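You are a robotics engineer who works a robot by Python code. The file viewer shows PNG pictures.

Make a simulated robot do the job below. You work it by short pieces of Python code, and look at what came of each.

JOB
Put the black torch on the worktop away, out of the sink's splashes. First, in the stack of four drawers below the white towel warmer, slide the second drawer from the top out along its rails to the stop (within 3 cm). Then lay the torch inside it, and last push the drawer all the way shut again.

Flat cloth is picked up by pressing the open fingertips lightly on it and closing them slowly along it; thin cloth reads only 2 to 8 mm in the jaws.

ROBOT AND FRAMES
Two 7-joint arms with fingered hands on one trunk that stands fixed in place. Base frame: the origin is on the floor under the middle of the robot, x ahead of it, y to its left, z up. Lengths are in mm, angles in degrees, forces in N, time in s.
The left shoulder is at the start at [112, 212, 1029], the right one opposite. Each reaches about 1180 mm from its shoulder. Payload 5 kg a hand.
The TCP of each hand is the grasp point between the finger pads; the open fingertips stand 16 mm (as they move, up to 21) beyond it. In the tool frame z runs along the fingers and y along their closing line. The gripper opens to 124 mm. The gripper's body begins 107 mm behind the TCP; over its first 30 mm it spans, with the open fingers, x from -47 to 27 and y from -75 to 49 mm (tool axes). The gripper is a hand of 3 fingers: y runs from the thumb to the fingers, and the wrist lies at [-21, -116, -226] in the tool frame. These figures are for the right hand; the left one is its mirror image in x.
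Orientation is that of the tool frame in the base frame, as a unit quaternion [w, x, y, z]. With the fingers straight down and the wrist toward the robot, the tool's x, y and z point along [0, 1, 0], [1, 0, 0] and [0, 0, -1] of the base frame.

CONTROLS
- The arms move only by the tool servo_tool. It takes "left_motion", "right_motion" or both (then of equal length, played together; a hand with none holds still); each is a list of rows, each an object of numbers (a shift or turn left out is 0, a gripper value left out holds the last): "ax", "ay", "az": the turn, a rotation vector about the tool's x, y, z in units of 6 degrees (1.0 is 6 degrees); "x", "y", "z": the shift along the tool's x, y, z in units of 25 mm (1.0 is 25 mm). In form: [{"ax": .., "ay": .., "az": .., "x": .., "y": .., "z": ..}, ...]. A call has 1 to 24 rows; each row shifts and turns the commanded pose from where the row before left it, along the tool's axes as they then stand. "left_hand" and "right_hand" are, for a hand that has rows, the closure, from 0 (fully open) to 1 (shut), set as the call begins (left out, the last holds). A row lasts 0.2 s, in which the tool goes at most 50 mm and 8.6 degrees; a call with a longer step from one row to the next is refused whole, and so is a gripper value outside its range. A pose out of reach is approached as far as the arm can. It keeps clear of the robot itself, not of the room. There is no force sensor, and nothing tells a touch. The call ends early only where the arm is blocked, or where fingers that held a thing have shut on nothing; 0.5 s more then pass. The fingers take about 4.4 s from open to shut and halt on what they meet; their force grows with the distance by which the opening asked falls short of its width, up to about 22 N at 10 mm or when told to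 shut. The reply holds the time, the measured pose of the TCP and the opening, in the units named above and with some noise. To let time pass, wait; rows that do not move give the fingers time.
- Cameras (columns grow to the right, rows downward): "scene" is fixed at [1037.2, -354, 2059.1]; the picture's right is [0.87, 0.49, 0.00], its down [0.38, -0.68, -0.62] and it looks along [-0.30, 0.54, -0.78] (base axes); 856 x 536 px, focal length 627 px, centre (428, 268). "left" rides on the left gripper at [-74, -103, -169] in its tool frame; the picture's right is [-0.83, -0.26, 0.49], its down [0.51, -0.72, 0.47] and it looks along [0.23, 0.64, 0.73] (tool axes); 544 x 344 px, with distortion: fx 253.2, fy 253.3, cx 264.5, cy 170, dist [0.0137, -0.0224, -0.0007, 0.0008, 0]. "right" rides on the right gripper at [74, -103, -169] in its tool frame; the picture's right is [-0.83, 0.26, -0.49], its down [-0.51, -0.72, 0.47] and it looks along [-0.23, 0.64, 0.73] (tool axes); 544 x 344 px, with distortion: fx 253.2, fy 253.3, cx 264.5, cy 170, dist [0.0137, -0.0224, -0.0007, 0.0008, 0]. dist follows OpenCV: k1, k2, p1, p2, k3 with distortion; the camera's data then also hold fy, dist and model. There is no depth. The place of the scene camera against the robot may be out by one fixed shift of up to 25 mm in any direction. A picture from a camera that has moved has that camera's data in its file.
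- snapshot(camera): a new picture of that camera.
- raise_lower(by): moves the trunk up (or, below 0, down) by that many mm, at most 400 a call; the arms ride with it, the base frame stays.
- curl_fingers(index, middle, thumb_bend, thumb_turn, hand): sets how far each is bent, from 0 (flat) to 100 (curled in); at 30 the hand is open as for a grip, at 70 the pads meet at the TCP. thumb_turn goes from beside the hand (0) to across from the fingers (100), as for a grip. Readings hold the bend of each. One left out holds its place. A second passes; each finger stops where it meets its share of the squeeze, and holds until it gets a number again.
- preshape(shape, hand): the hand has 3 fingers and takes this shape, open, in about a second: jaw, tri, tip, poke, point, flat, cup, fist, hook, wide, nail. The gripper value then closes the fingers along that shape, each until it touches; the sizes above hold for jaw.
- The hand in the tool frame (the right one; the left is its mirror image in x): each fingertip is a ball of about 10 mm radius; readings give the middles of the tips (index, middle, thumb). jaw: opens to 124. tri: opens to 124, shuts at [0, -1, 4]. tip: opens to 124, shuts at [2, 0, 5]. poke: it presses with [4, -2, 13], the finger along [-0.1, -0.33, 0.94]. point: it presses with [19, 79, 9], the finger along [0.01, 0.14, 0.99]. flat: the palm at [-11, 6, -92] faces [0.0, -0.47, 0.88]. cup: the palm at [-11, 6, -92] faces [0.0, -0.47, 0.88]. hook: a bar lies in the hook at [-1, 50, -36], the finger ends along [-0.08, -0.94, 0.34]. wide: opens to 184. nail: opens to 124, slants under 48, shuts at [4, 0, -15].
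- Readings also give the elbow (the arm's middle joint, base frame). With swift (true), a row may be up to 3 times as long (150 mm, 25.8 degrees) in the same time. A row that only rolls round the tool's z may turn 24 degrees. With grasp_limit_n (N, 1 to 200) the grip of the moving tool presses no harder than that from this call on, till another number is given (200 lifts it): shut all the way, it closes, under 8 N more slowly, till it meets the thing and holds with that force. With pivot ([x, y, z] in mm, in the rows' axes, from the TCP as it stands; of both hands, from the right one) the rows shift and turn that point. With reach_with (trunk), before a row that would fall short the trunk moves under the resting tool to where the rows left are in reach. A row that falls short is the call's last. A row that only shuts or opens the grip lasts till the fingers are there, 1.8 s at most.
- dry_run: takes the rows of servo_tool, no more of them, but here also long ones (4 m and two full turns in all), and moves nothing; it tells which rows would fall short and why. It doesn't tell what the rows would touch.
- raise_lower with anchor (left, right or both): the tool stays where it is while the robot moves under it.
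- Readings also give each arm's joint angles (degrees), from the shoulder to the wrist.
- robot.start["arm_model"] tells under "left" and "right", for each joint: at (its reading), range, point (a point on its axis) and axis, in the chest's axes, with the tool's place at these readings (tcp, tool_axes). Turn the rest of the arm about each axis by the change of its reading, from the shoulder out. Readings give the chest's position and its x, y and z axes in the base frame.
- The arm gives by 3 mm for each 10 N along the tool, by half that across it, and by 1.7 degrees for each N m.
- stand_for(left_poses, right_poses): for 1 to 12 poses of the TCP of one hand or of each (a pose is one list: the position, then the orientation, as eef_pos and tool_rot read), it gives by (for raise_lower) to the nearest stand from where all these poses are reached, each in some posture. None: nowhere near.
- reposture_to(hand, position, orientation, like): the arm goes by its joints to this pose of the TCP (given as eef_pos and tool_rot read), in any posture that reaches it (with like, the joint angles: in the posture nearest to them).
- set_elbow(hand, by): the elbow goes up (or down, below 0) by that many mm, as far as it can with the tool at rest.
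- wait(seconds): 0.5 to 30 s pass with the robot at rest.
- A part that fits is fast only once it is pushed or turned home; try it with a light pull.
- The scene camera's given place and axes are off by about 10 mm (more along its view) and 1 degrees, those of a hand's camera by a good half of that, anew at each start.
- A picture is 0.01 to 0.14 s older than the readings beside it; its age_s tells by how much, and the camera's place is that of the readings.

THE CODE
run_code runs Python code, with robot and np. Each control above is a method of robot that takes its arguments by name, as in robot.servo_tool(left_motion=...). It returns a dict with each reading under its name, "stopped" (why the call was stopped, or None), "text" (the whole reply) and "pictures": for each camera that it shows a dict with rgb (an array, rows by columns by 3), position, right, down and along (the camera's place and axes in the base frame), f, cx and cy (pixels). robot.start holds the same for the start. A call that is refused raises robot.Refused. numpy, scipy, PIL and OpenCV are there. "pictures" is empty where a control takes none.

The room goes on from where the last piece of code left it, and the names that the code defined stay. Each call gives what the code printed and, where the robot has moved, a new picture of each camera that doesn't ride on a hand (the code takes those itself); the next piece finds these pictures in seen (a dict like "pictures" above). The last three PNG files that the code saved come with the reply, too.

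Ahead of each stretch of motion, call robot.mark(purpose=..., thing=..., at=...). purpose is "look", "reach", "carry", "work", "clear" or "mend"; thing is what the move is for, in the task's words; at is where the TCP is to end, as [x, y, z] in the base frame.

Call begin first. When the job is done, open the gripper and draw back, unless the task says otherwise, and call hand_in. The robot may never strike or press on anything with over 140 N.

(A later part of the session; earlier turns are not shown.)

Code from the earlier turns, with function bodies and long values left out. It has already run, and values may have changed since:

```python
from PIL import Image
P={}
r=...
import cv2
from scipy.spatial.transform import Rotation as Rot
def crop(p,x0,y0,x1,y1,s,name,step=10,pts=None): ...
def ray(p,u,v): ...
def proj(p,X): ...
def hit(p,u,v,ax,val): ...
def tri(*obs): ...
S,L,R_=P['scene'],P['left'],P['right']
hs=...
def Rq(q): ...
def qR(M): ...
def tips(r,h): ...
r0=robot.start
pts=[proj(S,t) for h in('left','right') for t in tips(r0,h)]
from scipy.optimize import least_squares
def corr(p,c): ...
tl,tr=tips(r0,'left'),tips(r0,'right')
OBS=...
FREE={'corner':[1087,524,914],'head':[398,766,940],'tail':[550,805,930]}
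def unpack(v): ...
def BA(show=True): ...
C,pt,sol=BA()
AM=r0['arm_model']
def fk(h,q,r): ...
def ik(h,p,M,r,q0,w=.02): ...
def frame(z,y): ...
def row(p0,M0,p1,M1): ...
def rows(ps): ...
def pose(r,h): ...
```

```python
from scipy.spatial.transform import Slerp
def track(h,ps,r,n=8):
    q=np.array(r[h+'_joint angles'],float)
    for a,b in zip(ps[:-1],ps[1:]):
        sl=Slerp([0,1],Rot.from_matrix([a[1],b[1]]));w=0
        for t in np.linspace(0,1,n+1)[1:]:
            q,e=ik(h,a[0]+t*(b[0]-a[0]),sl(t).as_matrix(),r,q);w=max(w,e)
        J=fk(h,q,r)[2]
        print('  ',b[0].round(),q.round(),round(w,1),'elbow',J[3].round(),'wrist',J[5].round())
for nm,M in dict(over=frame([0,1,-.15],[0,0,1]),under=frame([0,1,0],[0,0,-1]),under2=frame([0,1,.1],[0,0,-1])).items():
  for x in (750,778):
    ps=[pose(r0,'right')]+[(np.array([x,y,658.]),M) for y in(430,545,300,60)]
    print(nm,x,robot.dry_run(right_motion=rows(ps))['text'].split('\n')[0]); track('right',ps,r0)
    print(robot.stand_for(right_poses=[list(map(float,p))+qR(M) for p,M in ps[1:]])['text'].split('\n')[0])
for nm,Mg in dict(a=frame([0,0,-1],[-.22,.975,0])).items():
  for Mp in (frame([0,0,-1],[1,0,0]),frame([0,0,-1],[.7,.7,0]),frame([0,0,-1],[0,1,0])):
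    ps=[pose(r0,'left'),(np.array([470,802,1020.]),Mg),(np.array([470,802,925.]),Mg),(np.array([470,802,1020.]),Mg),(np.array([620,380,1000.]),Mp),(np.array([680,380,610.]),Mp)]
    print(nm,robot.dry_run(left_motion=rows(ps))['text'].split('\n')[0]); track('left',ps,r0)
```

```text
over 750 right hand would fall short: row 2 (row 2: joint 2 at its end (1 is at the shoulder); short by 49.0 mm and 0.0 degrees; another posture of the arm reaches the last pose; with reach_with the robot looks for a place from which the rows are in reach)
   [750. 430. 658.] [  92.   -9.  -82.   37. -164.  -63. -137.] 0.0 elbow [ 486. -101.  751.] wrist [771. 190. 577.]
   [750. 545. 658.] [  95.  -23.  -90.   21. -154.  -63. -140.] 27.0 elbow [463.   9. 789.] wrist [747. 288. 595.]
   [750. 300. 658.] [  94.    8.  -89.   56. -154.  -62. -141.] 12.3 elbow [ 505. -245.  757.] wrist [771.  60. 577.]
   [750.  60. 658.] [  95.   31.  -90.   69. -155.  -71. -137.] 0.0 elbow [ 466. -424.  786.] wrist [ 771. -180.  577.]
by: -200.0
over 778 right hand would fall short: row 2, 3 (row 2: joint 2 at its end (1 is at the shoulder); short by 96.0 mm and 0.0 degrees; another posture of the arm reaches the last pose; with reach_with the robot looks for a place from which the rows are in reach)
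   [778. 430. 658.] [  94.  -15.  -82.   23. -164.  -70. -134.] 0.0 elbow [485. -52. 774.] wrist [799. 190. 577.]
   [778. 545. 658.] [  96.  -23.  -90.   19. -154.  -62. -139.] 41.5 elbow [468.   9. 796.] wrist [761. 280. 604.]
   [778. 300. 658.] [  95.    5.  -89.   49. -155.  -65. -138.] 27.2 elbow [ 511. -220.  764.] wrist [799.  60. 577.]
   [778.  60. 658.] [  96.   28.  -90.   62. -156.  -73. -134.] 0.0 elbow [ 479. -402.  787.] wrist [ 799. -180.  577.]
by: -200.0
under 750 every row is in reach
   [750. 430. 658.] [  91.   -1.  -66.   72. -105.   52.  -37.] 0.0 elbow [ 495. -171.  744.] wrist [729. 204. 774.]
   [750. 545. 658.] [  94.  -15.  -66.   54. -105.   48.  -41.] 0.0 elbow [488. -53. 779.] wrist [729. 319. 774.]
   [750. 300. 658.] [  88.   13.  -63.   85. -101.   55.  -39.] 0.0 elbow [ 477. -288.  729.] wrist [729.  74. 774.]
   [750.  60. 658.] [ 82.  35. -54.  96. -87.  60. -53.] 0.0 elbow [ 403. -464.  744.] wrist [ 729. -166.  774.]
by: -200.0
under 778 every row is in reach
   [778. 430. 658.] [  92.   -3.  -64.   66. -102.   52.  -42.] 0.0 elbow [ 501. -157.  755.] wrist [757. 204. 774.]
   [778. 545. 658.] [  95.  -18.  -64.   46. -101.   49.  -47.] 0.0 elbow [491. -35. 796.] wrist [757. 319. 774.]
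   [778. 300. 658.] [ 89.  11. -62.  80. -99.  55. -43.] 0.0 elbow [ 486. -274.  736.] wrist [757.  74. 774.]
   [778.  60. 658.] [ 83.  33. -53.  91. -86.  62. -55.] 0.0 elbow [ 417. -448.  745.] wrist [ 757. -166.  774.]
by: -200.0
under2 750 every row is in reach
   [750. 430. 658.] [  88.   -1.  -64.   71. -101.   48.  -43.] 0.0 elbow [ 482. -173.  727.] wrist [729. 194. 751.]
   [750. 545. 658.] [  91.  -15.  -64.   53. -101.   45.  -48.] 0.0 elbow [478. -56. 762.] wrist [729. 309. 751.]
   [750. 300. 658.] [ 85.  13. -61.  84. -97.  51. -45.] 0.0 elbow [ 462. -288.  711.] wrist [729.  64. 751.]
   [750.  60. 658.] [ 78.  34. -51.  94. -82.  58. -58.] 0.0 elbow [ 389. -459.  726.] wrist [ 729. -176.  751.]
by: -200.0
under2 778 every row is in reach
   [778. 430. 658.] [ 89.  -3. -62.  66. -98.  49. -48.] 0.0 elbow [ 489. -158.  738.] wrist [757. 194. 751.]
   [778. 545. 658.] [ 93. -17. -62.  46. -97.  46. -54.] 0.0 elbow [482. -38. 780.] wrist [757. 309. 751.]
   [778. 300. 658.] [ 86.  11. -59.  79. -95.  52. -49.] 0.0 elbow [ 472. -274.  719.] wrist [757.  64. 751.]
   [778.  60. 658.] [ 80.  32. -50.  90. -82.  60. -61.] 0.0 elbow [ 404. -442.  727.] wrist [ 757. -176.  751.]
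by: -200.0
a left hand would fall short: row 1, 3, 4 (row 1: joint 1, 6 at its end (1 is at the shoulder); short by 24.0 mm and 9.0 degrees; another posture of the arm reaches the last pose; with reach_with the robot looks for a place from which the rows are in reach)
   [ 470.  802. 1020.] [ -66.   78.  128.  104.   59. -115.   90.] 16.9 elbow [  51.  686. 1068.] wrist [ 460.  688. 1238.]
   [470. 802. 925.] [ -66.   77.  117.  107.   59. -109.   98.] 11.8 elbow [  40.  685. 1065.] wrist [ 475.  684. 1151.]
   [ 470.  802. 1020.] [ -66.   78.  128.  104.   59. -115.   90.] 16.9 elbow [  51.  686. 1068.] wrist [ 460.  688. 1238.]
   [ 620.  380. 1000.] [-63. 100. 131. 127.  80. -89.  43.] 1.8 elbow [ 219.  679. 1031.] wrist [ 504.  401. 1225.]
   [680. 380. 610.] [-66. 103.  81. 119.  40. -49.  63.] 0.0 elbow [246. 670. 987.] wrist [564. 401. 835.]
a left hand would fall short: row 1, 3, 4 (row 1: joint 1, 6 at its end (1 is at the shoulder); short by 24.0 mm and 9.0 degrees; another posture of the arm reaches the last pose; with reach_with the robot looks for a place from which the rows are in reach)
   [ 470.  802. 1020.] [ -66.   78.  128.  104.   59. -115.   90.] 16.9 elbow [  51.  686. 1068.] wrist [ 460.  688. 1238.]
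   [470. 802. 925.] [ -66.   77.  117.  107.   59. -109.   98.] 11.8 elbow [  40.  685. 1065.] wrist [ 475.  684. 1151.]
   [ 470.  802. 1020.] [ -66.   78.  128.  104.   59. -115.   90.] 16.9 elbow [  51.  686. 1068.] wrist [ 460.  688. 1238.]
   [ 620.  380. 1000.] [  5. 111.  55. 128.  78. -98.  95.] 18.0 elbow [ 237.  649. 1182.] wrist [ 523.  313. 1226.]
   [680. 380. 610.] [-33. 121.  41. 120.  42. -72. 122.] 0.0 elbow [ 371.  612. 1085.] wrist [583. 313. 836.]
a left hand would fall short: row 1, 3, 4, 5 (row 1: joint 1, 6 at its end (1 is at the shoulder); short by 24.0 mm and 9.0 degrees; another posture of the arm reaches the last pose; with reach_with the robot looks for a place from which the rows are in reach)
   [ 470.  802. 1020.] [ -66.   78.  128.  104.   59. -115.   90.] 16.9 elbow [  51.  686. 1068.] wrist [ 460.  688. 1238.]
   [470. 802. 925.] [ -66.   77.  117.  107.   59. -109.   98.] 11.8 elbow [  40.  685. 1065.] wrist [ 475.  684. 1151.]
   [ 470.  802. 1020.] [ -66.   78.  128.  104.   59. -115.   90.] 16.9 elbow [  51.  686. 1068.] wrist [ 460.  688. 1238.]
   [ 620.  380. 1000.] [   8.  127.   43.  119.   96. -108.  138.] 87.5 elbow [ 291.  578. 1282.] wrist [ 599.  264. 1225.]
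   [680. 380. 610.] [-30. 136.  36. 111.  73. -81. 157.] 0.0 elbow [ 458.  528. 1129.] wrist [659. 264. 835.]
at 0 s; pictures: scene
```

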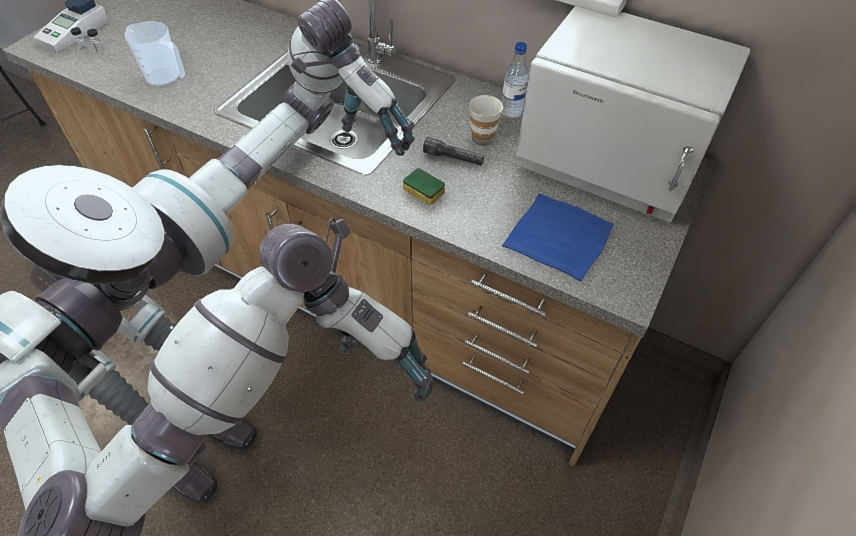

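```python
def Rz(a): return Rot.from_euler('z',a,degrees=True).as_matrix()
def Rt(ax,a): return Rot.from_euler(ax,a,degrees=True).as_matrix()
D0=frame([0,0,-1],[1,0,0])
rng=np.random.default_rng(0)
def best(h,p,M,r,n=12):
    lo,hi=np.array(AM[h]['range']).T;out=[]
    for k in range(n):
        q,e=ik(h,p,M,r,rng.uniform(lo,hi),w=.002)
        if e<1: out.append((round(float(np.min(np.r_[q-lo,hi-q]))),q.round().tolist(),fk(h,q,r)[2][3].round().tolist()))
    return sorted(out,reverse=True)
T=np.array([470,802,928.])
for yaw in (103,-77):
  print(yaw)
  for o in best('left',T,Rz(yaw)@D0,r0,14): print('   ',o)
  for tx,ty in [(0,0),(-10,0),(0,15),(0,-15),(-10,15),(-10,-15)]:
    Mg=Rz(yaw)@D0@Rt('x',tx)@Rt('y',ty)
    ps=[pose(r0,'left'),(T+[0,0,80],Mg),(T,Mg),(T+[0,0,80],Mg),(np.array([680,380,1000.]),D0),(np.array([680,380,610.]),D0)]
    d=robot.dry_run(left_motion=rows(ps))
    print(tx,ty,Mg[:,2].round(2),d['text'].split('\n')[0][:140])
print(d.keys())
Mg=Rz(103)@D0
print(robot.stand_for(left_poses=[list(map(float,p))+qR(M) for p,M in [(T+[0,0,80],Mg),(T,Mg),(np.array([680,380,610.]),D0)]])['text'])
```

```text
103
    (28, [66.0, 119.0, -36.0, 106.0, 77.0, -87.0, 106.0], [41.0, 642.0, 1231.0])
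    (25, [135.0, 2.0, 80.0, 106.0, -95.0, -61.0, -7.0], [585.0, 260.0, 1088.0])
    (20, [55.0, 127.0, -35.0, 106.0, -95.0, 76.0, -72.0], [65.0, 605.0, 1301.0])
    (10, [160.0, 1.0, 100.0, 106.0, -120.0, -36.0, 4.0], [524.0, 260.0, 1269.0])
    (6, [113.0, 103.0, -62.0, 106.0, 60.0, -109.0, 98.0], [41.0, 685.0, 1067.0])
    (1, [-43.0, 79.0, 99.0, 106.0, -126.0, 114.0, -86.0], [51.0, 688.0, 1026.0])
    (0, [88.0, 27.0, 45.0, 106.0, 127.0, 115.0, -172.0], [442.0, 451.0, 778.0])
    (0, [34.0, 147.0, -41.0, 106.0, -76.0, 50.0, -74.0], [172.0, 493.0, 1413.0])
    (0, [-38.0, 79.0, 95.0, 106.0, -127.0, 115.0, -86.0], [53.0, 688.0, 1018.0])
    (0, [-38.0, 79.0, 95.0, 106.0, -127.0, 115.0, -86.0], [53.0, 688.0, 1018.0])
0 0 [ 0.  0. -1.] left hand would fall short: row 1, 3 (row 1: joint 1, 6 at its end (1 is at the shoulder); short by 16.0 mm and 6.0 degrees; another posture
-10 0 [-0.04  0.17 -0.98] left hand would fall short: row 1, 3, 4 (row 1: joint 1, 6 at its end (1 is at the shoulder); short by 21.0 mm and 8.0 degrees; another post
0 15 [-0.25 -0.06 -0.97] left hand would fall short: row 1, 2, 3, 4 (row 1: joint 1, 6 at its end (1 is at the shoulder); short by 109.0 mm and 38.0 degrees; another
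0 -15 [ 0.25  0.06 -0.97] every row is in reach
-10 15 [-0.29  0.11 -0.95] left hand would fall short: row 1, 2, 3, 4 (row 1: joint 1, 6 at its end (1 is at the shoulder); short by 108.0 mm and 37.0 degrees; another
-10 -15 [ 0.21  0.22 -0.95] every row is in reach
-77
    (5, [116.0, 96.0, -62.0, 69.0, -56.0, 110.0, 87.0], [100.0, 691.0, 1049.0])
    (3, [146.0, 95.0, -88.0, 69.0, -60.0, 112.0, 89.0], [106.0, 692.0, 1029.0])
    (3, [-33.0, 85.0, 91.0, 69.0, 120.0, -112.0, -91.0], [106.0, 692.0, 1029.0])
    (2, [-23.0, 85.0, 83.0, 69.0, -61.0, 113.0, 90.0], [108.0, 692.0, 1023.0])
    (1, [169.0, 32.0, 107.0, 69.0, -128.0, -107.0, -164.0], [417.0, 494.0, 1268.0])
    (0, [159.0, 30.0, 99.0, 69.0, 63.0, 115.0, 11.0], [458.0, 482.0, 1222.0])
    (0, [159.0, 30.0, 99.0, 69.0, 63.0, 115.0, 11.0], [458.0, 482.0, 1222.0])
    (0, [159.0, 30.0, 99.0, 69.0, 63.0, 115.0, 11.0], [458.0, 482.0, 1222.0])
    (0, [159.0, 30.0, 99.0, 69.0, -117.0, -115.0, -169.0], [458.0, 482.0, 1222.0])
    (0, [-3.0, 85.0, 65.0, 69.0, 117.0, -115.0, -89.0], [114.0, 691.0, 1009.0])
    (0, [-3.0, 85.0, 65.0, 69.0, -63.0, 115.0, 91.0], [114.0, 691.0, 1009.0])
0 0 [ 0.  0. -1.] left hand would fall short: row 1, 3 (row 1: joint 1, 6 at its end (1 is at the shoulder); short by 19.0 mm and 5.0 degrees; another posture
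-10 0 [ 0.04 -0.17 -0.98] left hand would fall short: row 1, 2, 3 (row 1: joint 1, 6 at its end (1 is at the shoulder); short by 19.0 mm and 5.0 degrees; another post
0 15 [ 0.25  0.06 -0.97] every row is in reach
0 -15 [-0.25 -0.06 -0.97] left hand would fall short: row 1, 2, 3, 4 (row 1: joint 1, 6 at its end (1 is at the shoulder); short by 70.0 mm and 18.0 degrees; another 
-10 15 [ 0.29 -0.11 -0.95] every row is in reach
-10 -15 [-0.21 -0.22 -0.95] left hand would fall short: row 1, 2, 3, 4 (row 1: joint 1, 6 at its end (1 is at the shoulder); short by 66.0 mm and 17.0 degrees; another 
dict_keys(['stopped', 'text', 'left hand would fall short', 'left fingertips at the last pose, as now bent (base frame)', 'pictures'])
by: 0.0
at 0 s; pictures: scene
```

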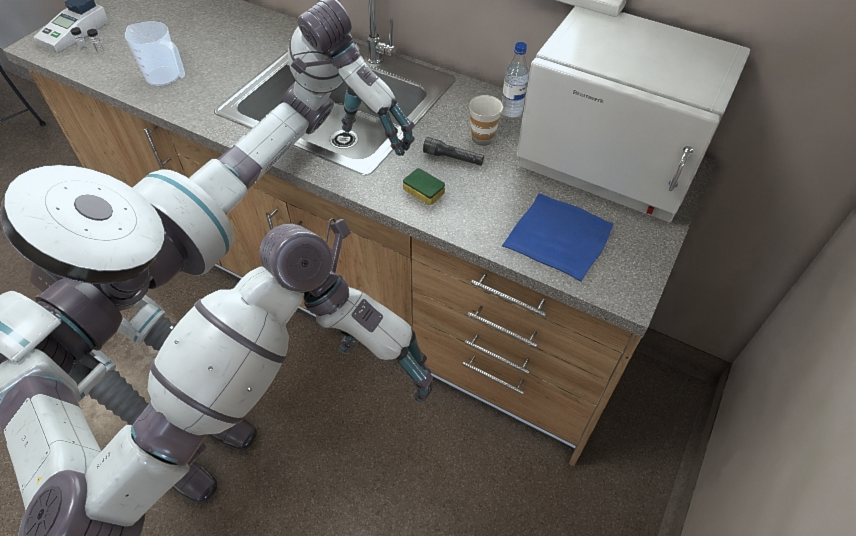

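```python
def prof(n,k=3):
    v=np.array([min(1,(i+.7)/k,(n-i-.3)/k) for i in range(n)]);return np.r_[0,np.cumsum(v)/v.sum()]
def path(way,vmax=45,wmax=7.8,k=3,bez=False,rot=None):
    # way: list of (p,M); positions as polyline or Bezier, turn by slerp first->last (or rot(t))
    from math import comb
    ts=np.linspace(0,1,401);Pw=np.array([w[0] for w in way],float);m=len(way)-1
    if bez: Pp=sum(comb(m,i)*((1-ts)**(m-i)*ts**i)[:,None]*Pw[i] for i in range(m+1))
    else: Pp=np.c_[[np.interp(ts,np.linspace(0,1,m+1),Pw[:,j]) for j in range(3)]].T
    sl=Slerp(np.linspace(0,1,m+1),Rot.from_matrix([w[1] for w in way]));Rs=sl(ts)
    ds=np.maximum(np.linalg.norm(np.diff(Pp,axis=0),axis=1)/vmax,np.degrees((Rs[:-1].inv()*Rs[1:]).magnitude())/wmax)+1e-9
    s=np.r_[0,np.cumsum(ds)];n=1
    while np.diff(prof(n,k)).max()*s[-1]>1: n+=1
    tt=np.interp(prof(n,k)*s[-1],s,ts)
    return [(np.array([np.interp(t,ts,Pp[:,j]) for j in range(3)]),sl(min(t,1)).as_matrix()) for t in tt]
CMD={h:pose(r0,h) for h in('left','right')}
def rep(r,h):
    p,M=pose(r,h)
    print('t',r['time_s'],'stopped',r['stopped'],'pos',p,'err',(p-CMD[h][0]).round(1),'rot err',np.degrees(Rot.from_matrix(M@CMD[h][1].T).as_rotvec()).round(1),'gap',r[h+'_finger_gap'])
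    print('  q',r[h+'_joint angles'],'elbow',r[h+'_elbow'],'tips',r[h+'_fingertips'],'chest',r['chest position'])
def go(h,ps,grip=None,**kw):
    global r
    a={h+'_motion':rows(ps)}
    if grip is not None:a[h+'_hand']=grip
    r=robot.servo_tool(**a,**kw);CMD[h]=ps[-1];rep(r,h);return r
def snap(c,name=None,s=2):
    p=robot.snapshot(camera=c)['pictures'][c]
    if name: im=Image.fromarray(p['rgb']); im.resize((im.width*s,im.height*s),Image.LANCZOS).save(name)
    return p
MH=frame([0,1,0],[0,0,-1])
pre=np.array([772,450,660.])
ps=path([CMD['right'],(np.array([765,230,680.]),Slerp([0,1],Rot.from_matrix([CMD['right'][1],MH]))(.62).as_matrix()),(pre,MH)],bez=True,vmax=48,wmax=8.3)
print(len(ps)-1);d=robot.dry_run(right_motion=rows(ps));print(d['text'])
if 'every row' in d['text']:
    robot.mark(purpose='reach',thing='handle of the second drawer from the top',at=pre.tolist())
    go('right',ps,.45)
    R1=snap('right','a.png')
    print([proj(corr(R1,C['right']),pt[k]).round(1) for k in ('h1a','h1b','p1a','p1b','h2a','h2b')])
```

```text
18
every row is in reach
right fingertips at the last pose, as now bent (base frame): [[780.0, 453.0, 588.0], [755.0, 454.0, 587.0], [771.0, 451.0, 731.0]]
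t 4.1 stopped None pos [769.9 449.4 659.4] err [-2.1 -0.6 -0.6] rot err [0.  0.2 0. ] gap 67.1
  q [96.4, -2.7, -72.3, 65.5, -96.5, 46.6, -39.5] elbow [517.5, -154.0, 782.4] tips [[8.2, 43.4, 4.9], [-14.3, 43.9, 4.7], [0.5, -46.2, 4.1]] chest [95.5, 0.2, 1041.5]
[array([301.6, 281.5]), array([131.9, 197.2]), array([269.8, 279.8]), array([145.8, 220.1]), array([317.1, 184.8]), array([196.5, 110. ])]
at 4 s; pictures: scene, a.png
```

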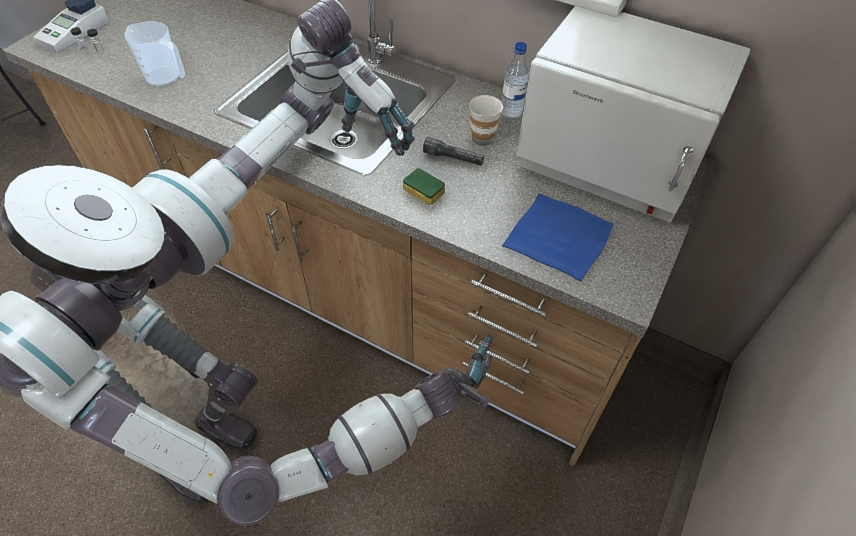

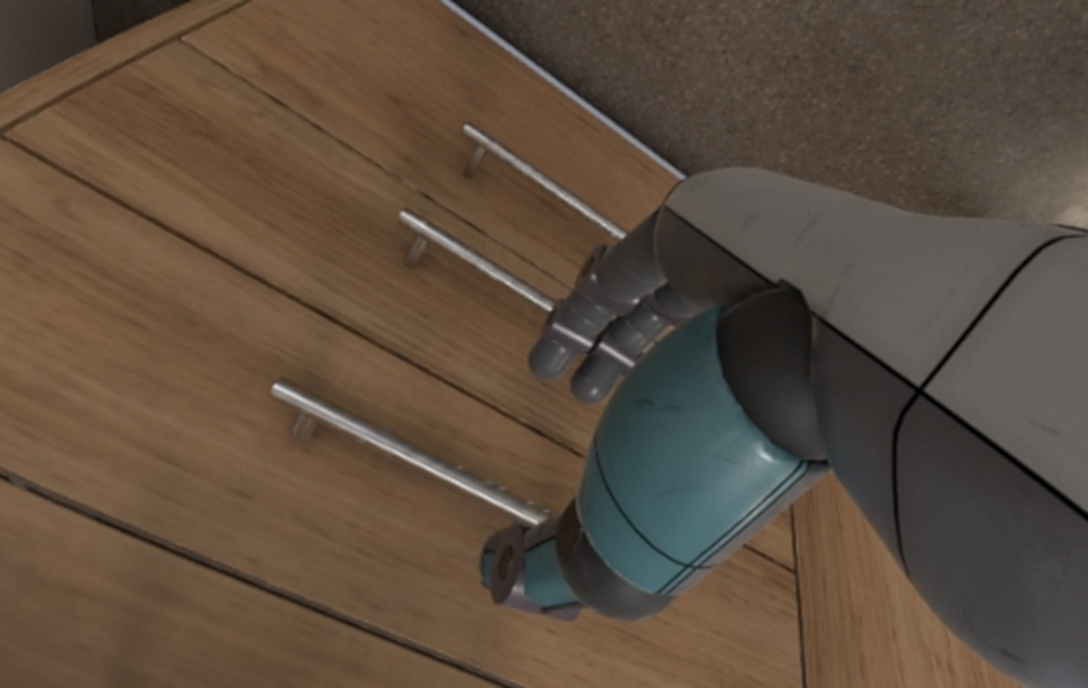

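```python
r1=r;S1=seen['scene']
crop(R1,120,50,290,280,5,'a.png',pts=[proj(corr(R1,C['right']),t) for t in tips(r,'right')]+[proj(corr(R1,C['right']),pt[k]) for k in ('h1b','p1b','h2b','p2b','h3b','p3b')])
crop(S1,440,295,550,415,8,'b.png',pts=[proj(corr(S1,C['scene']),t) for t in tips(r,'right')+[R1['position']]])
```

```text
at 4 s; pictures: a.png, b.png
```

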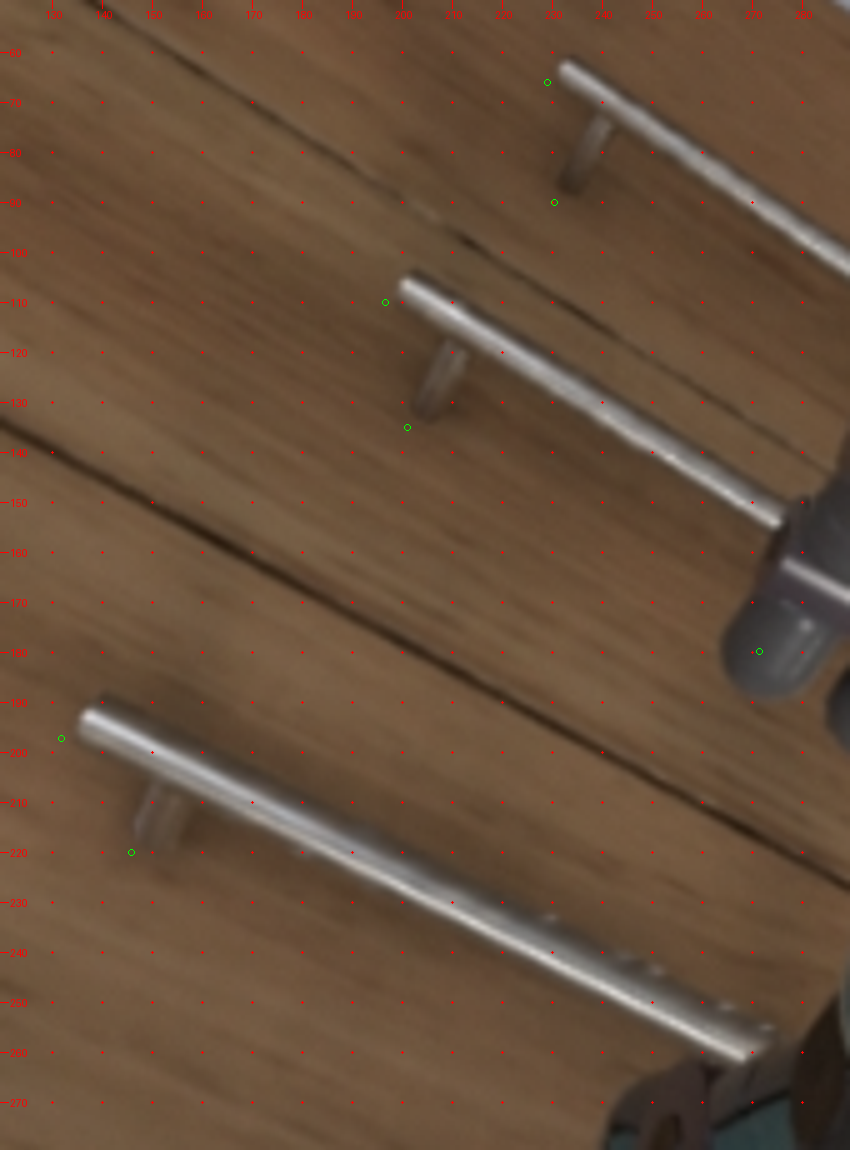

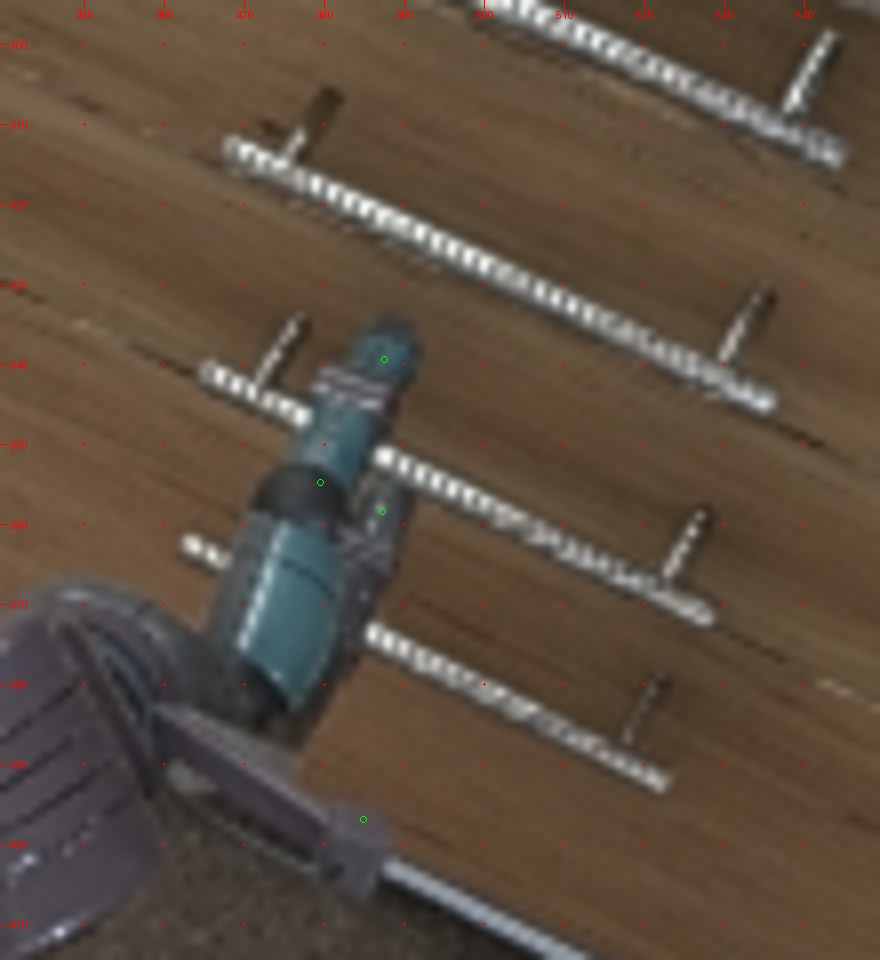

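```python
t1=tips(r1,'right')
OBS+=[('right',R1,'h1b',(137.5,193),.8),('right',R1,'p1b',(150,218.5),1.2),('right',R1,'h2b',(200.5,106),.7),('right',R1,'p2b',(204.8,132),1),('right',R1,'h3b',(232,62.7),.7),('right',R1,'p3b',(233.3,87.3),1),
('right',R1,t1[0],(273.7,179.5),1.2),('right',R1,t1[1],(294.7,191),1.2),('scene',S1,t1[2],(487.7,338.5),1),('scene',S1,t1[0],(488,357.3),1)]
C,pt,sol=BA()
Rc=corr(R1,C['right'])
print([proj(Rc,pt['h1b']+(pt['h1a']-pt['h1b'])*t).round(1) for t in(0,.25,.5,.7,.75)])
print(hit(Rc,230,238.5,1,pt['h1a'][1]),hit(Rc,260,254,1,pt['h1a'][1]))
print('drawer gaps',[hit(Rc,*uv,1,pt['p1b'][1]).round() for uv in[(120,134.5),(289,226.5),(2,67),(398,285),(0,237),(225,343),(91,19)]])
```

```text
rms 0.4956468315427642 max 1.549711957455803
{'scene': array([ 2.19, -1.55, -3.39, -0.45,  0.21, -0.49]), 'left': array([-5.69,  2.19, -9.3 , -0.28,  0.55, -0.28]), 'right': array([-1.66,  0.27,  1.45, -0.2 ,  0.01,  0.33])}
xc,yb,yaw,hl,pl,so,z [ 777.4  529.3   -0.5  100.4   80.1   39.   799.2  654.5  509.2  385.3 1097.5  567.3] [0.8 1.8 0.3 0.5 0.6 0.9 2.  1.5 2.2 2.8 3.6 4. ]
{'corner': array([1096.9,  529. ,  908. ]), 'head': array([395.6, 786.7, 932.6]), 'tail': array([552.8, 821.7, 918.2])} [3.2 3.6 4.1 2.4 5.1 5.3 2.8 5.7 5.6]
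[array([137. , 193.4]), array([185. , 217.5]), array([228.5, 239.4]), array([260.6, 255.5]), array([268.3, 259.4])]
[776.02385674 530.11906007 652.50684826] [738.19330356 530.11906007 652.97859161]
drawer gaps [array([938., 568., 582.]), array([691., 568., 581.]), array([1075.,  568.,  580.]), array([473., 568., 579.]), array([952., 568., 726.]), array([732., 568., 736.]), array([1075.,  568.,  436.])]
at 4 s; pictures: none, as the robot has not moved
```

```python
G=np.array([777,541.5,654.])
robot.mark(purpose='reach',thing='handle of the second drawer from the top',at=G.tolist())
go('right',path([CMD['right'],(G,MH)],vmax=22,k=2))
go('right',[CMD['right']]*2,1.0)
R2=snap('right','a.png')
```

```text
t 5.8 stopped None pos [774.7 539.9 652.1] err [-2.3 -1.6 -1.9] rot err [ 0.   0.2 -0.2] gap 67.1
  q [104.0, -14.5, -84.2, 47.7, -79.9, 38.8, -46.9] elbow [529.3, -58.0, 841.3] tips [[8.2, 43.4, 4.9], [-14.3, 43.9, 4.7], [0.5, -46.2, 4.1]] chest [95.6, 0.3, 1041.7]
t 8.7 stopped None pos [775.7 540.5 651.2] err [-1.3 -1.  -2.8] rot err [-0.2  0.2  0. ] gap 0.0
  q [104.1, -14.5, -84.2, 47.6, -79.9, 38.8, -46.7] elbow [524.7, -56.4, 842.6] tips [[8.4, 7.4, 6.2], [-15.1, 4.8, 3.6], [0.5, -9.8, 3.8]] chest [95.6, 0.4, 1041.7]
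at 9 s; pictures: scene, a.png
```

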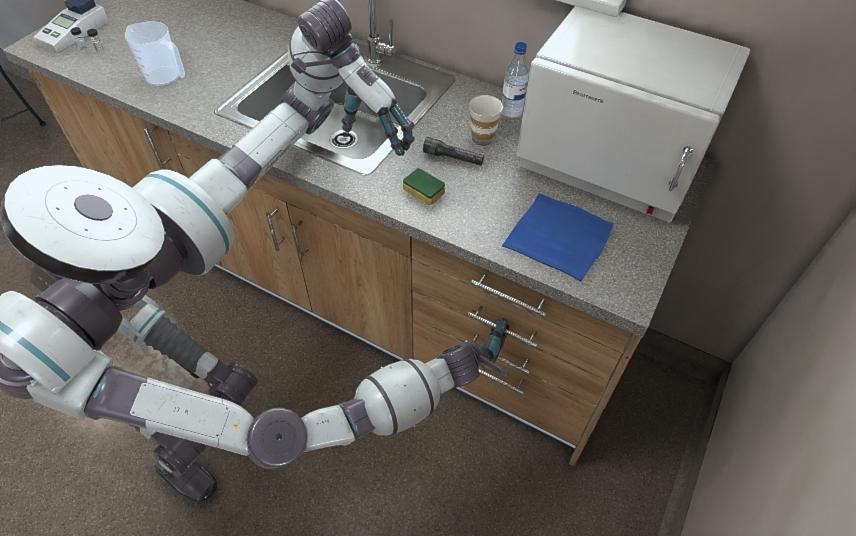

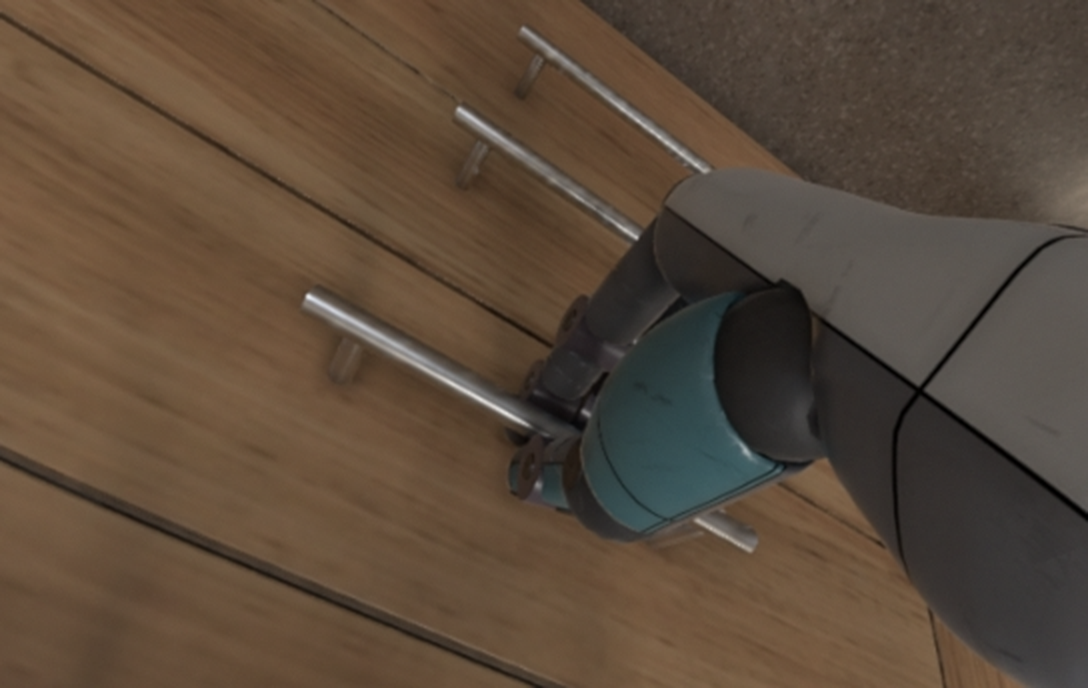

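```python
r2=r
E=G+[-1.5,-220,0]
robot.mark(purpose='work',thing='second drawer from the top: slide it out',at=E.tolist())
go('right',path([CMD['right'],(E,MH)],vmax=18,k=4))
R3=snap('right','a.png');L3=snap('left','b.png')
```

```text
t 12.3 stopped None pos [775.7 322.  652.1] err [ 0.2  0.5 -1.9] rot err [0. 0. 0.] gap 0.0
  q [103.6, 13.3, -85.2, 78.4, -81.3, 38.3, -42.1] elbow [544.4, -287.6, 831.8] tips [[3.7, 4.9, 5.0], [-15.4, 2.0, 3.6], [-1.5, -8.4, 3.3]] chest [97.5, 0.8, 1042.9]
at 12 s; pictures: scene, a.png, b.png
```

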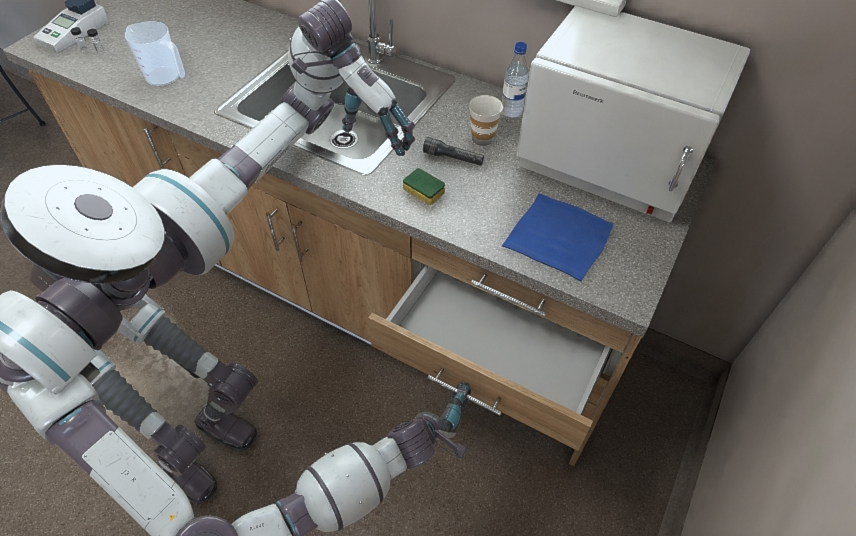

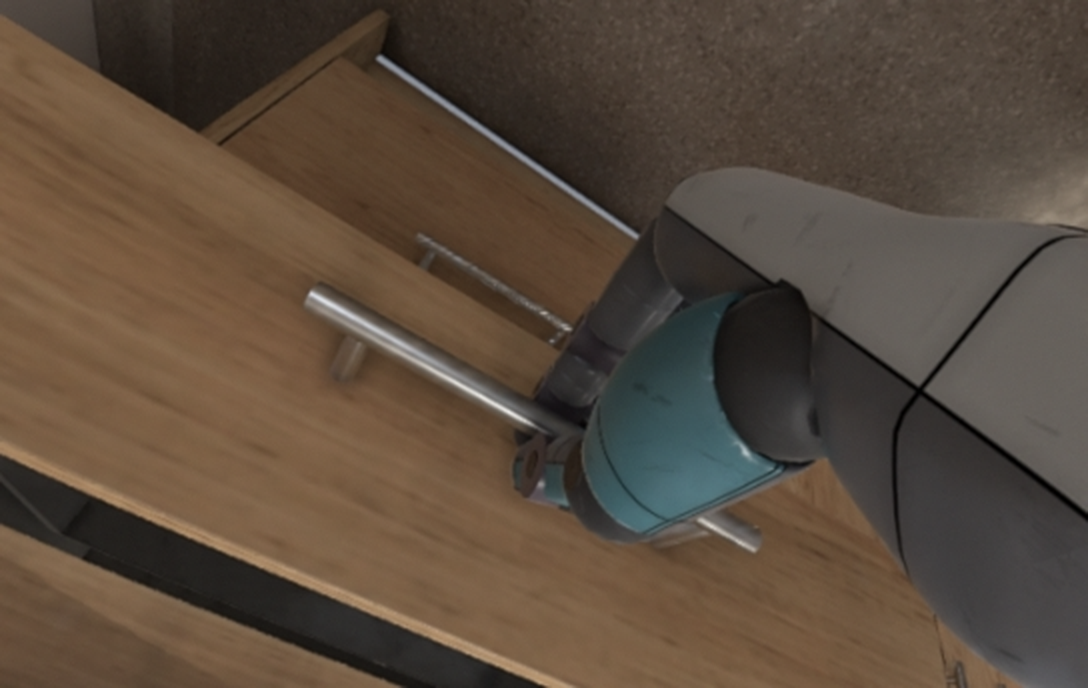

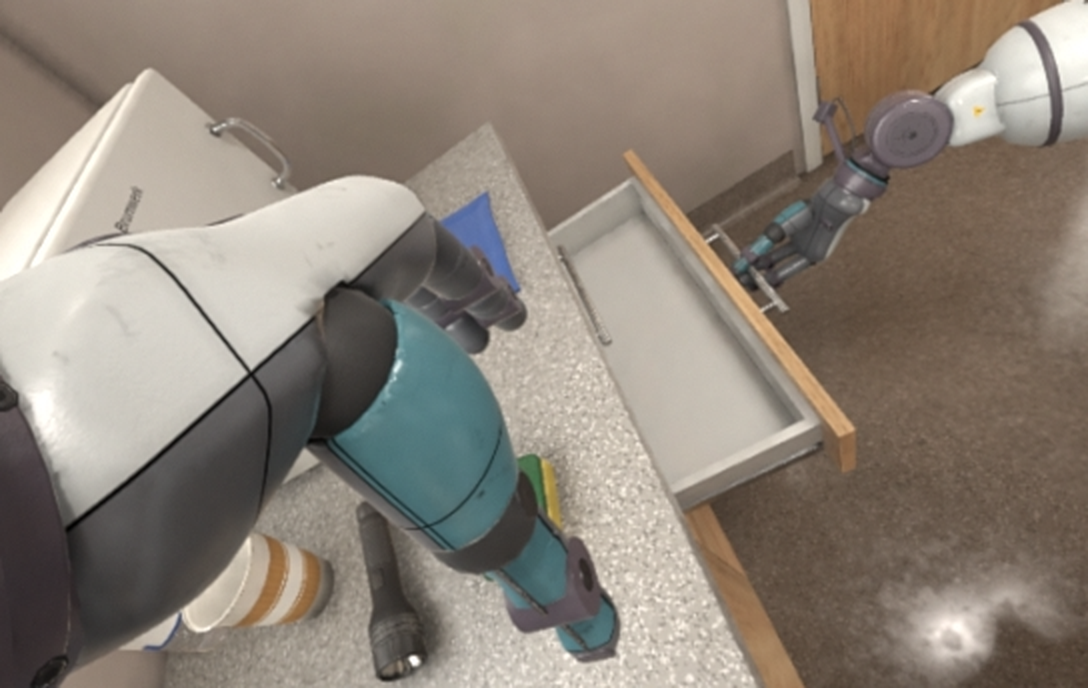

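```python
r3=r
def gray(p): return cv2.cvtColor(p['rgb'],cv2.COLOR_RGB2GRAY)
tpl=gray(R3)[137:195,146:195]
def barshift(p):
    m=cv2.matchTemplate(gray(p)[110:250,110:240],tpl,cv2.TM_CCOEFF_NORMED);_,v,_,l=cv2.minMaxLoc(m);return l[0]+110-146,l[1]+110-137,round(v,2)
robot.mark(purpose='work',thing='second drawer from the top: slide it out to the stop',at=[774,140,654])
for i in range(10):
    p0=CMD['right'][0];st=np.array([-.07,-10,0])
    go('right',[(p0+st*k,MH) for k in range(3)])
    R4=snap('right');b=barshift(R4);lag=r['right_eef_pos'][1]-CMD['right'][0][1]
    print('   out',round(540.5-r['right_eef_pos'][1],1),'lag',round(lag,1),b)
    if r['stopped'] or lag>3 or abs(b[1])>=3 or r['right_finger_gap']>2: break
R4=snap('right','a.png');L4=snap('left','b.png')
```

```text
t 13.2 stopped None pos [775.3 302.7 652.7] err [-0.1  1.2 -1.3] rot err [-0.1  0.2  0. ] gap 0.0
  q [103.3, 15.4, -84.8, 80.0, -80.9, 38.7, -42.7] elbow [539.8, -307.4, 827.1] tips [[3.7, 4.9, 5.0], [-15.4, 2.0, 3.6], [-1.5, -8.4, 3.3]] chest [97.5, 0.9, 1042.9]
   out 237.8 lag 1.2 (0, 0, 1.0)
t 13.9 stopped None pos [776.3 283.2 652.7] err [ 1.1  1.7 -1.3] rot err [-0.1  0.2 -0.2] gap 0.0
  q [103.0, 17.6, -84.3, 81.6, -80.4, 39.2, -43.6] elbow [532.7, -320.7, 830.3] tips [[3.7, 4.9, 5.0], [-15.4, 2.0, 3.6], [-1.5, -8.4, 3.3]] chest [97.3, 0.7, 1042.9]
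   out 257.3 lag 1.7 (0, 0, 1.0)
t 14.8 stopped None pos [775.7 261.8 651.9] err [ 0.6  0.3 -2.1] rot err [-0.1  0.2 -0.1] gap 0.0
  q [102.6, 19.7, -83.8, 83.1, -79.9, 39.6, -44.4] elbow [529.7, -342.3, 827.0] tips [[3.7, 4.9, 5.0], [-15.4, 2.0, 3.6], [0.1, -8.4, 2.5]] chest [97.4, 0.9, 1042.9]
   out 278.7 lag 0.3 (0, 0, 1.0)
t 15.6 stopped None pos [776.  241.9 653. ] err [ 1.1  0.4 -1. ] rot err [-0.1  0.1 -0.1] gap 0.0
  q [102.2, 21.8, -83.2, 84.4, -79.4, 40.2, -45.5] elbow [521.0, -355.2, 826.3] tips [[3.7, 4.9, 5.0], [-15.2, 1.4, 3.1], [0.1, -8.4, 2.5]] chest [97.3, 0.7, 1042.9]
   out 298.6 lag 0.4 (-1, -1, 0.97)
t 16.4 stopped None pos [775.3 223.6 652.2] err [ 0.5  2.1 -1.8] rot err [-0.   0.1 -0.1] gap 0.0
  q [101.8, 23.8, -82.6, 85.7, -78.8, 40.7, -46.5] elbow [515.1, -373.4, 829.0] tips [[3.7, 4.9, 5.0], [-15.2, 1.4, 3.1], [0.1, -8.4, 2.5]] chest [97.5, 0.7, 1042.9]
   out 316.9 lag 2.1 (-1, -1, 0.98)
t 17.2 stopped None pos [774.7 201.8 653. ] err [ 0.   0.3 -1. ] rot err [0.  0.2 0. ] gap 0.0
  q [102.0, 25.9, -82.9, 87.0, -77.3, 40.7, -47.9] elbow [511.3, -391.1, 830.2] tips [[3.7, 4.9, 5.0], [-15.2, 1.4, 3.1], [0.1, -8.4, 2.5]] chest [96.8, 1.0, 1042.8]
   out 338.7 lag 0.3 (-1, -1, 0.97)
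t 18.1 stopped None pos [774.6 182.3 653.4] err [ 0.1  0.8 -0.6] rot err [0.  0.2 0. ] gap 0.0
  q [101.5, 27.9, -82.2, 87.9, -76.4, 41.5, -49.3] elbow [503.7, -401.3, 828.1] tips [[3.7, 4.9, 5.0], [-15.2, 1.4, 3.1], [0.1, -8.4, 2.5]] chest [96.8, 1.3, 1042.8]
   out 358.2 lag 0.8 (-2, -2, 0.97)
t 18.8 stopped None pos [775.2 162.6 653.4] err [ 0.8  1.1 -0.6] rot err [-0.2  0.2  0. ] gap 0.0
  q [101.0, 29.8, -81.4, 88.8, -75.6, 42.2, -50.6] elbow [495.3, -416.8, 830.7] tips [[3.7, 4.9, 5.0], [-15.2, 1.4, 3.1], [0.1, -8.4, 2.5]] chest [96.7, 1.0, 1042.8]
   out 377.9 lag 1.1 (-1, -2, 0.97)
t 19.5 stopped None pos [774.2 142.8 653.4] err [-0.   1.3 -0.6] rot err [0.  0.2 0.1] gap 0.0
  q [100.4, 31.7, -80.7, 89.6, -74.7, 42.9, -52.1] elbow [491.6, -433.1, 831.3] tips [[3.7, 4.9, 5.0], [-15.2, 1.4, 3.1], [0.1, -8.4, 2.5]] chest [96.7, 1.1, 1042.8]
   out 397.7 lag 1.3 (-2, -2, 0.97)
t 20.3 stopped None pos [773.6 122.7 652.2] err [-0.5  1.2 -1.8] rot err [-0.2  0.2 -0.1] gap 0.0
  q [99.9, 33.6, -79.8, 90.3, -73.8, 43.8, -53.6] elbow [482.6, -446.0, 831.1] tips [[3.7, 4.9, 5.0], [-15.2, 1.4, 3.1], [0.1, -8.4, 2.5]] chest [96.6, 1.2, 1042.8]
   out 417.8 lag 1.2 (-2, -2, 0.97)
at 20 s; pictures: scene, a.png, b.png
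```

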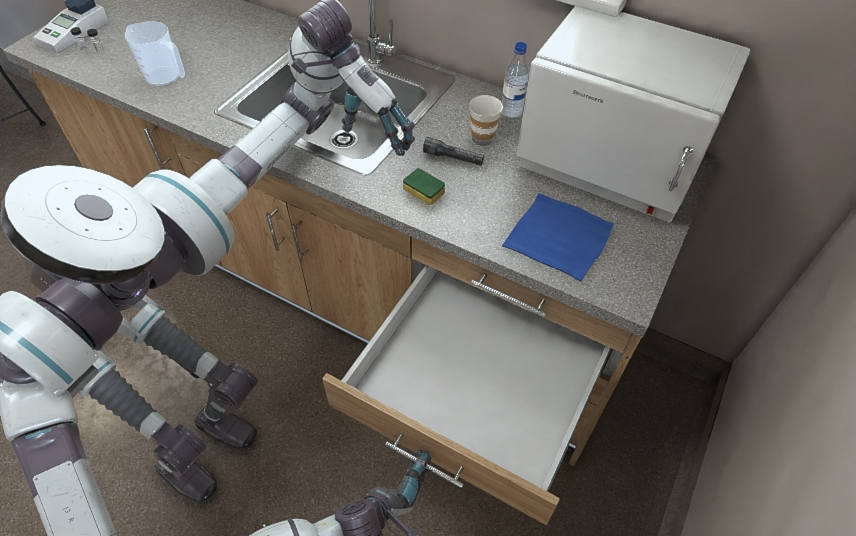

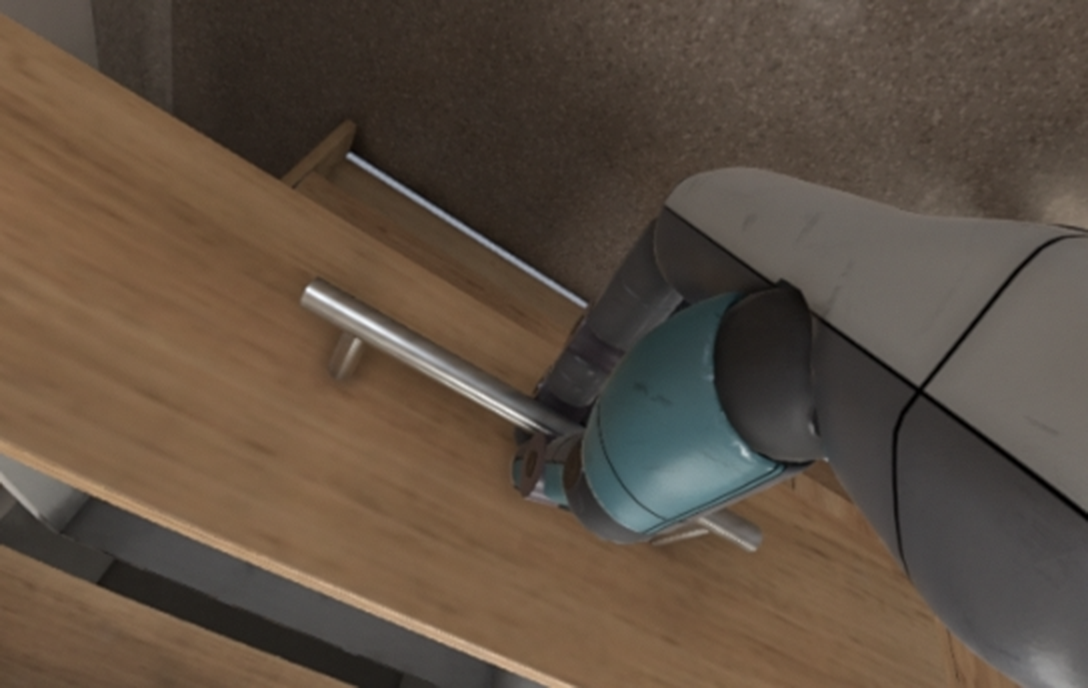

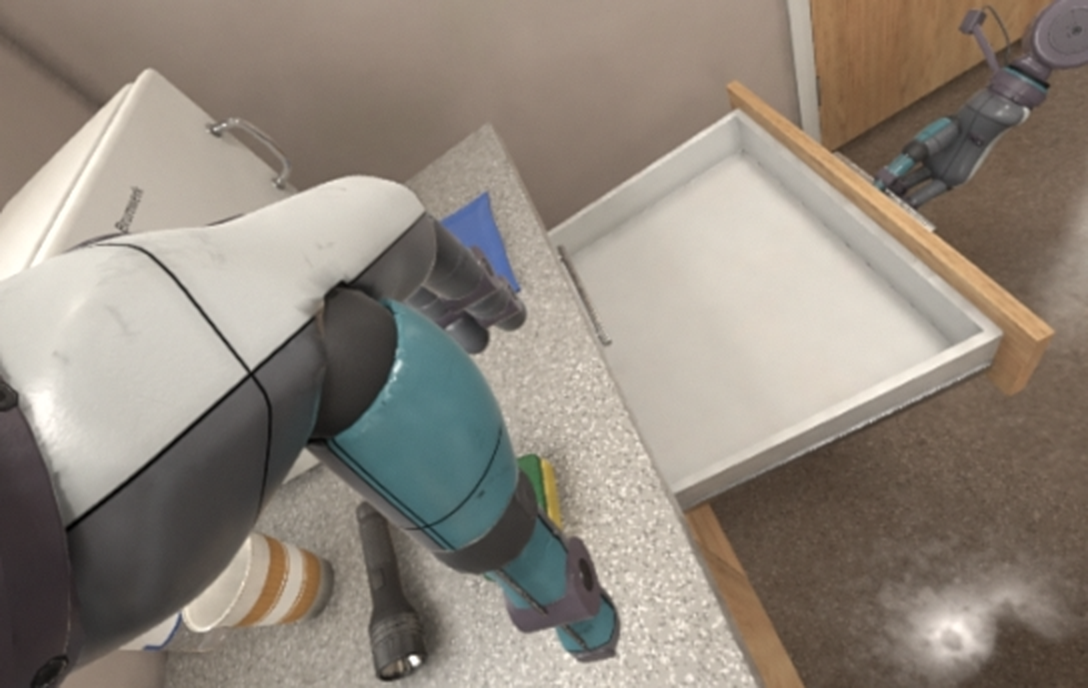

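```python
r4=r;S4=seen['scene']
robot.mark(purpose='work',thing='second drawer from the top: slide it out to the stop',at=[774,60,654])
for i in range(6):
    p0=CMD['right'][0];st=np.array([0,-9,0])
    go('right',[(p0+st*k,MH) for k in range(3)])
    R5=snap('right');b=barshift(R5);lag=r['right_eef_pos'][1]-CMD['right'][0][1]
    print('   out',round(540.5-r['right_eef_pos'][1],1),'lag',round(lag,1),b)
    if r['stopped'] or lag>3 or abs(b[1]+2)>=3 or r['right_finger_gap']>2: break
R5=snap('right','a.png');L5=snap('left','b.png')
```

```text
t 21.1 stopped None pos [774.9 104.3 654. ] err [0.8 0.8 0. ] rot err [0.  0.2 0. ] gap 0.0
  q [99.3, 35.2, -79.0, 90.8, -72.8, 44.6, -55.1] elbow [472.8, -457.1, 831.1] tips [[3.7, 4.9, 5.0], [-15.2, 1.4, 3.1], [0.1, -8.4, 2.5]] chest [96.7, 1.1, 1042.8]
   out 436.2 lag 0.8 (-1, -2, 0.97)
t 21.9 stopped None pos [776.1  87.  652.3] err [ 2.   1.5 -1.7] rot err [-0.   0.1  0.1] gap 0.0
  q [99.5, 36.9, -79.2, 91.3, -71.2, 44.8, -56.7] elbow [466.2, -473.2, 836.0] tips [[3.7, 4.9, 5.0], [-15.2, 1.4, 3.1], [0.1, -8.4, 2.5]] chest [97.0, 1.1, 1042.4]
   out 453.5 lag 1.5 (-1, -2, 0.97)
t 22.6 stopped None pos [774.8  68.6 653.8] err [ 0.7  1.1 -0.2] rot err [0. 0. 0.] gap 0.0
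  q [98.9, 38.4, -78.4, 91.5, -70.3, 45.8, -58.3] elbow [458.9, -482.2, 833.5] tips [[3.7, 4.9, 5.0], [-15.2, 1.4, 3.1], [0.1, -8.4, 2.5]] chest [96.7, 1.0, 1042.4]
   out 471.9 lag 1.1 (-1, -2, 0.97)
t 23.4 stopped None pos [773.1  66.  652.2] err [-1.  16.5 -1.8] rot err [0.3 0.2 0.3] gap 0.0
  q [98.5, 38.9, -77.8, 91.8, -69.8, 46.1, -59.1] elbow [456.6, -483.8, 835.0] tips [[3.8, 7.4, 4.5], [-14.7, 2.8, 3.9], [0.1, -8.4, 2.5]] chest [97.8, 3.0, 1040.9]
   out 474.5 lag 16.5 (-4, -2, 0.97)
at 23 s; pictures: scene, a.png, b.png
```

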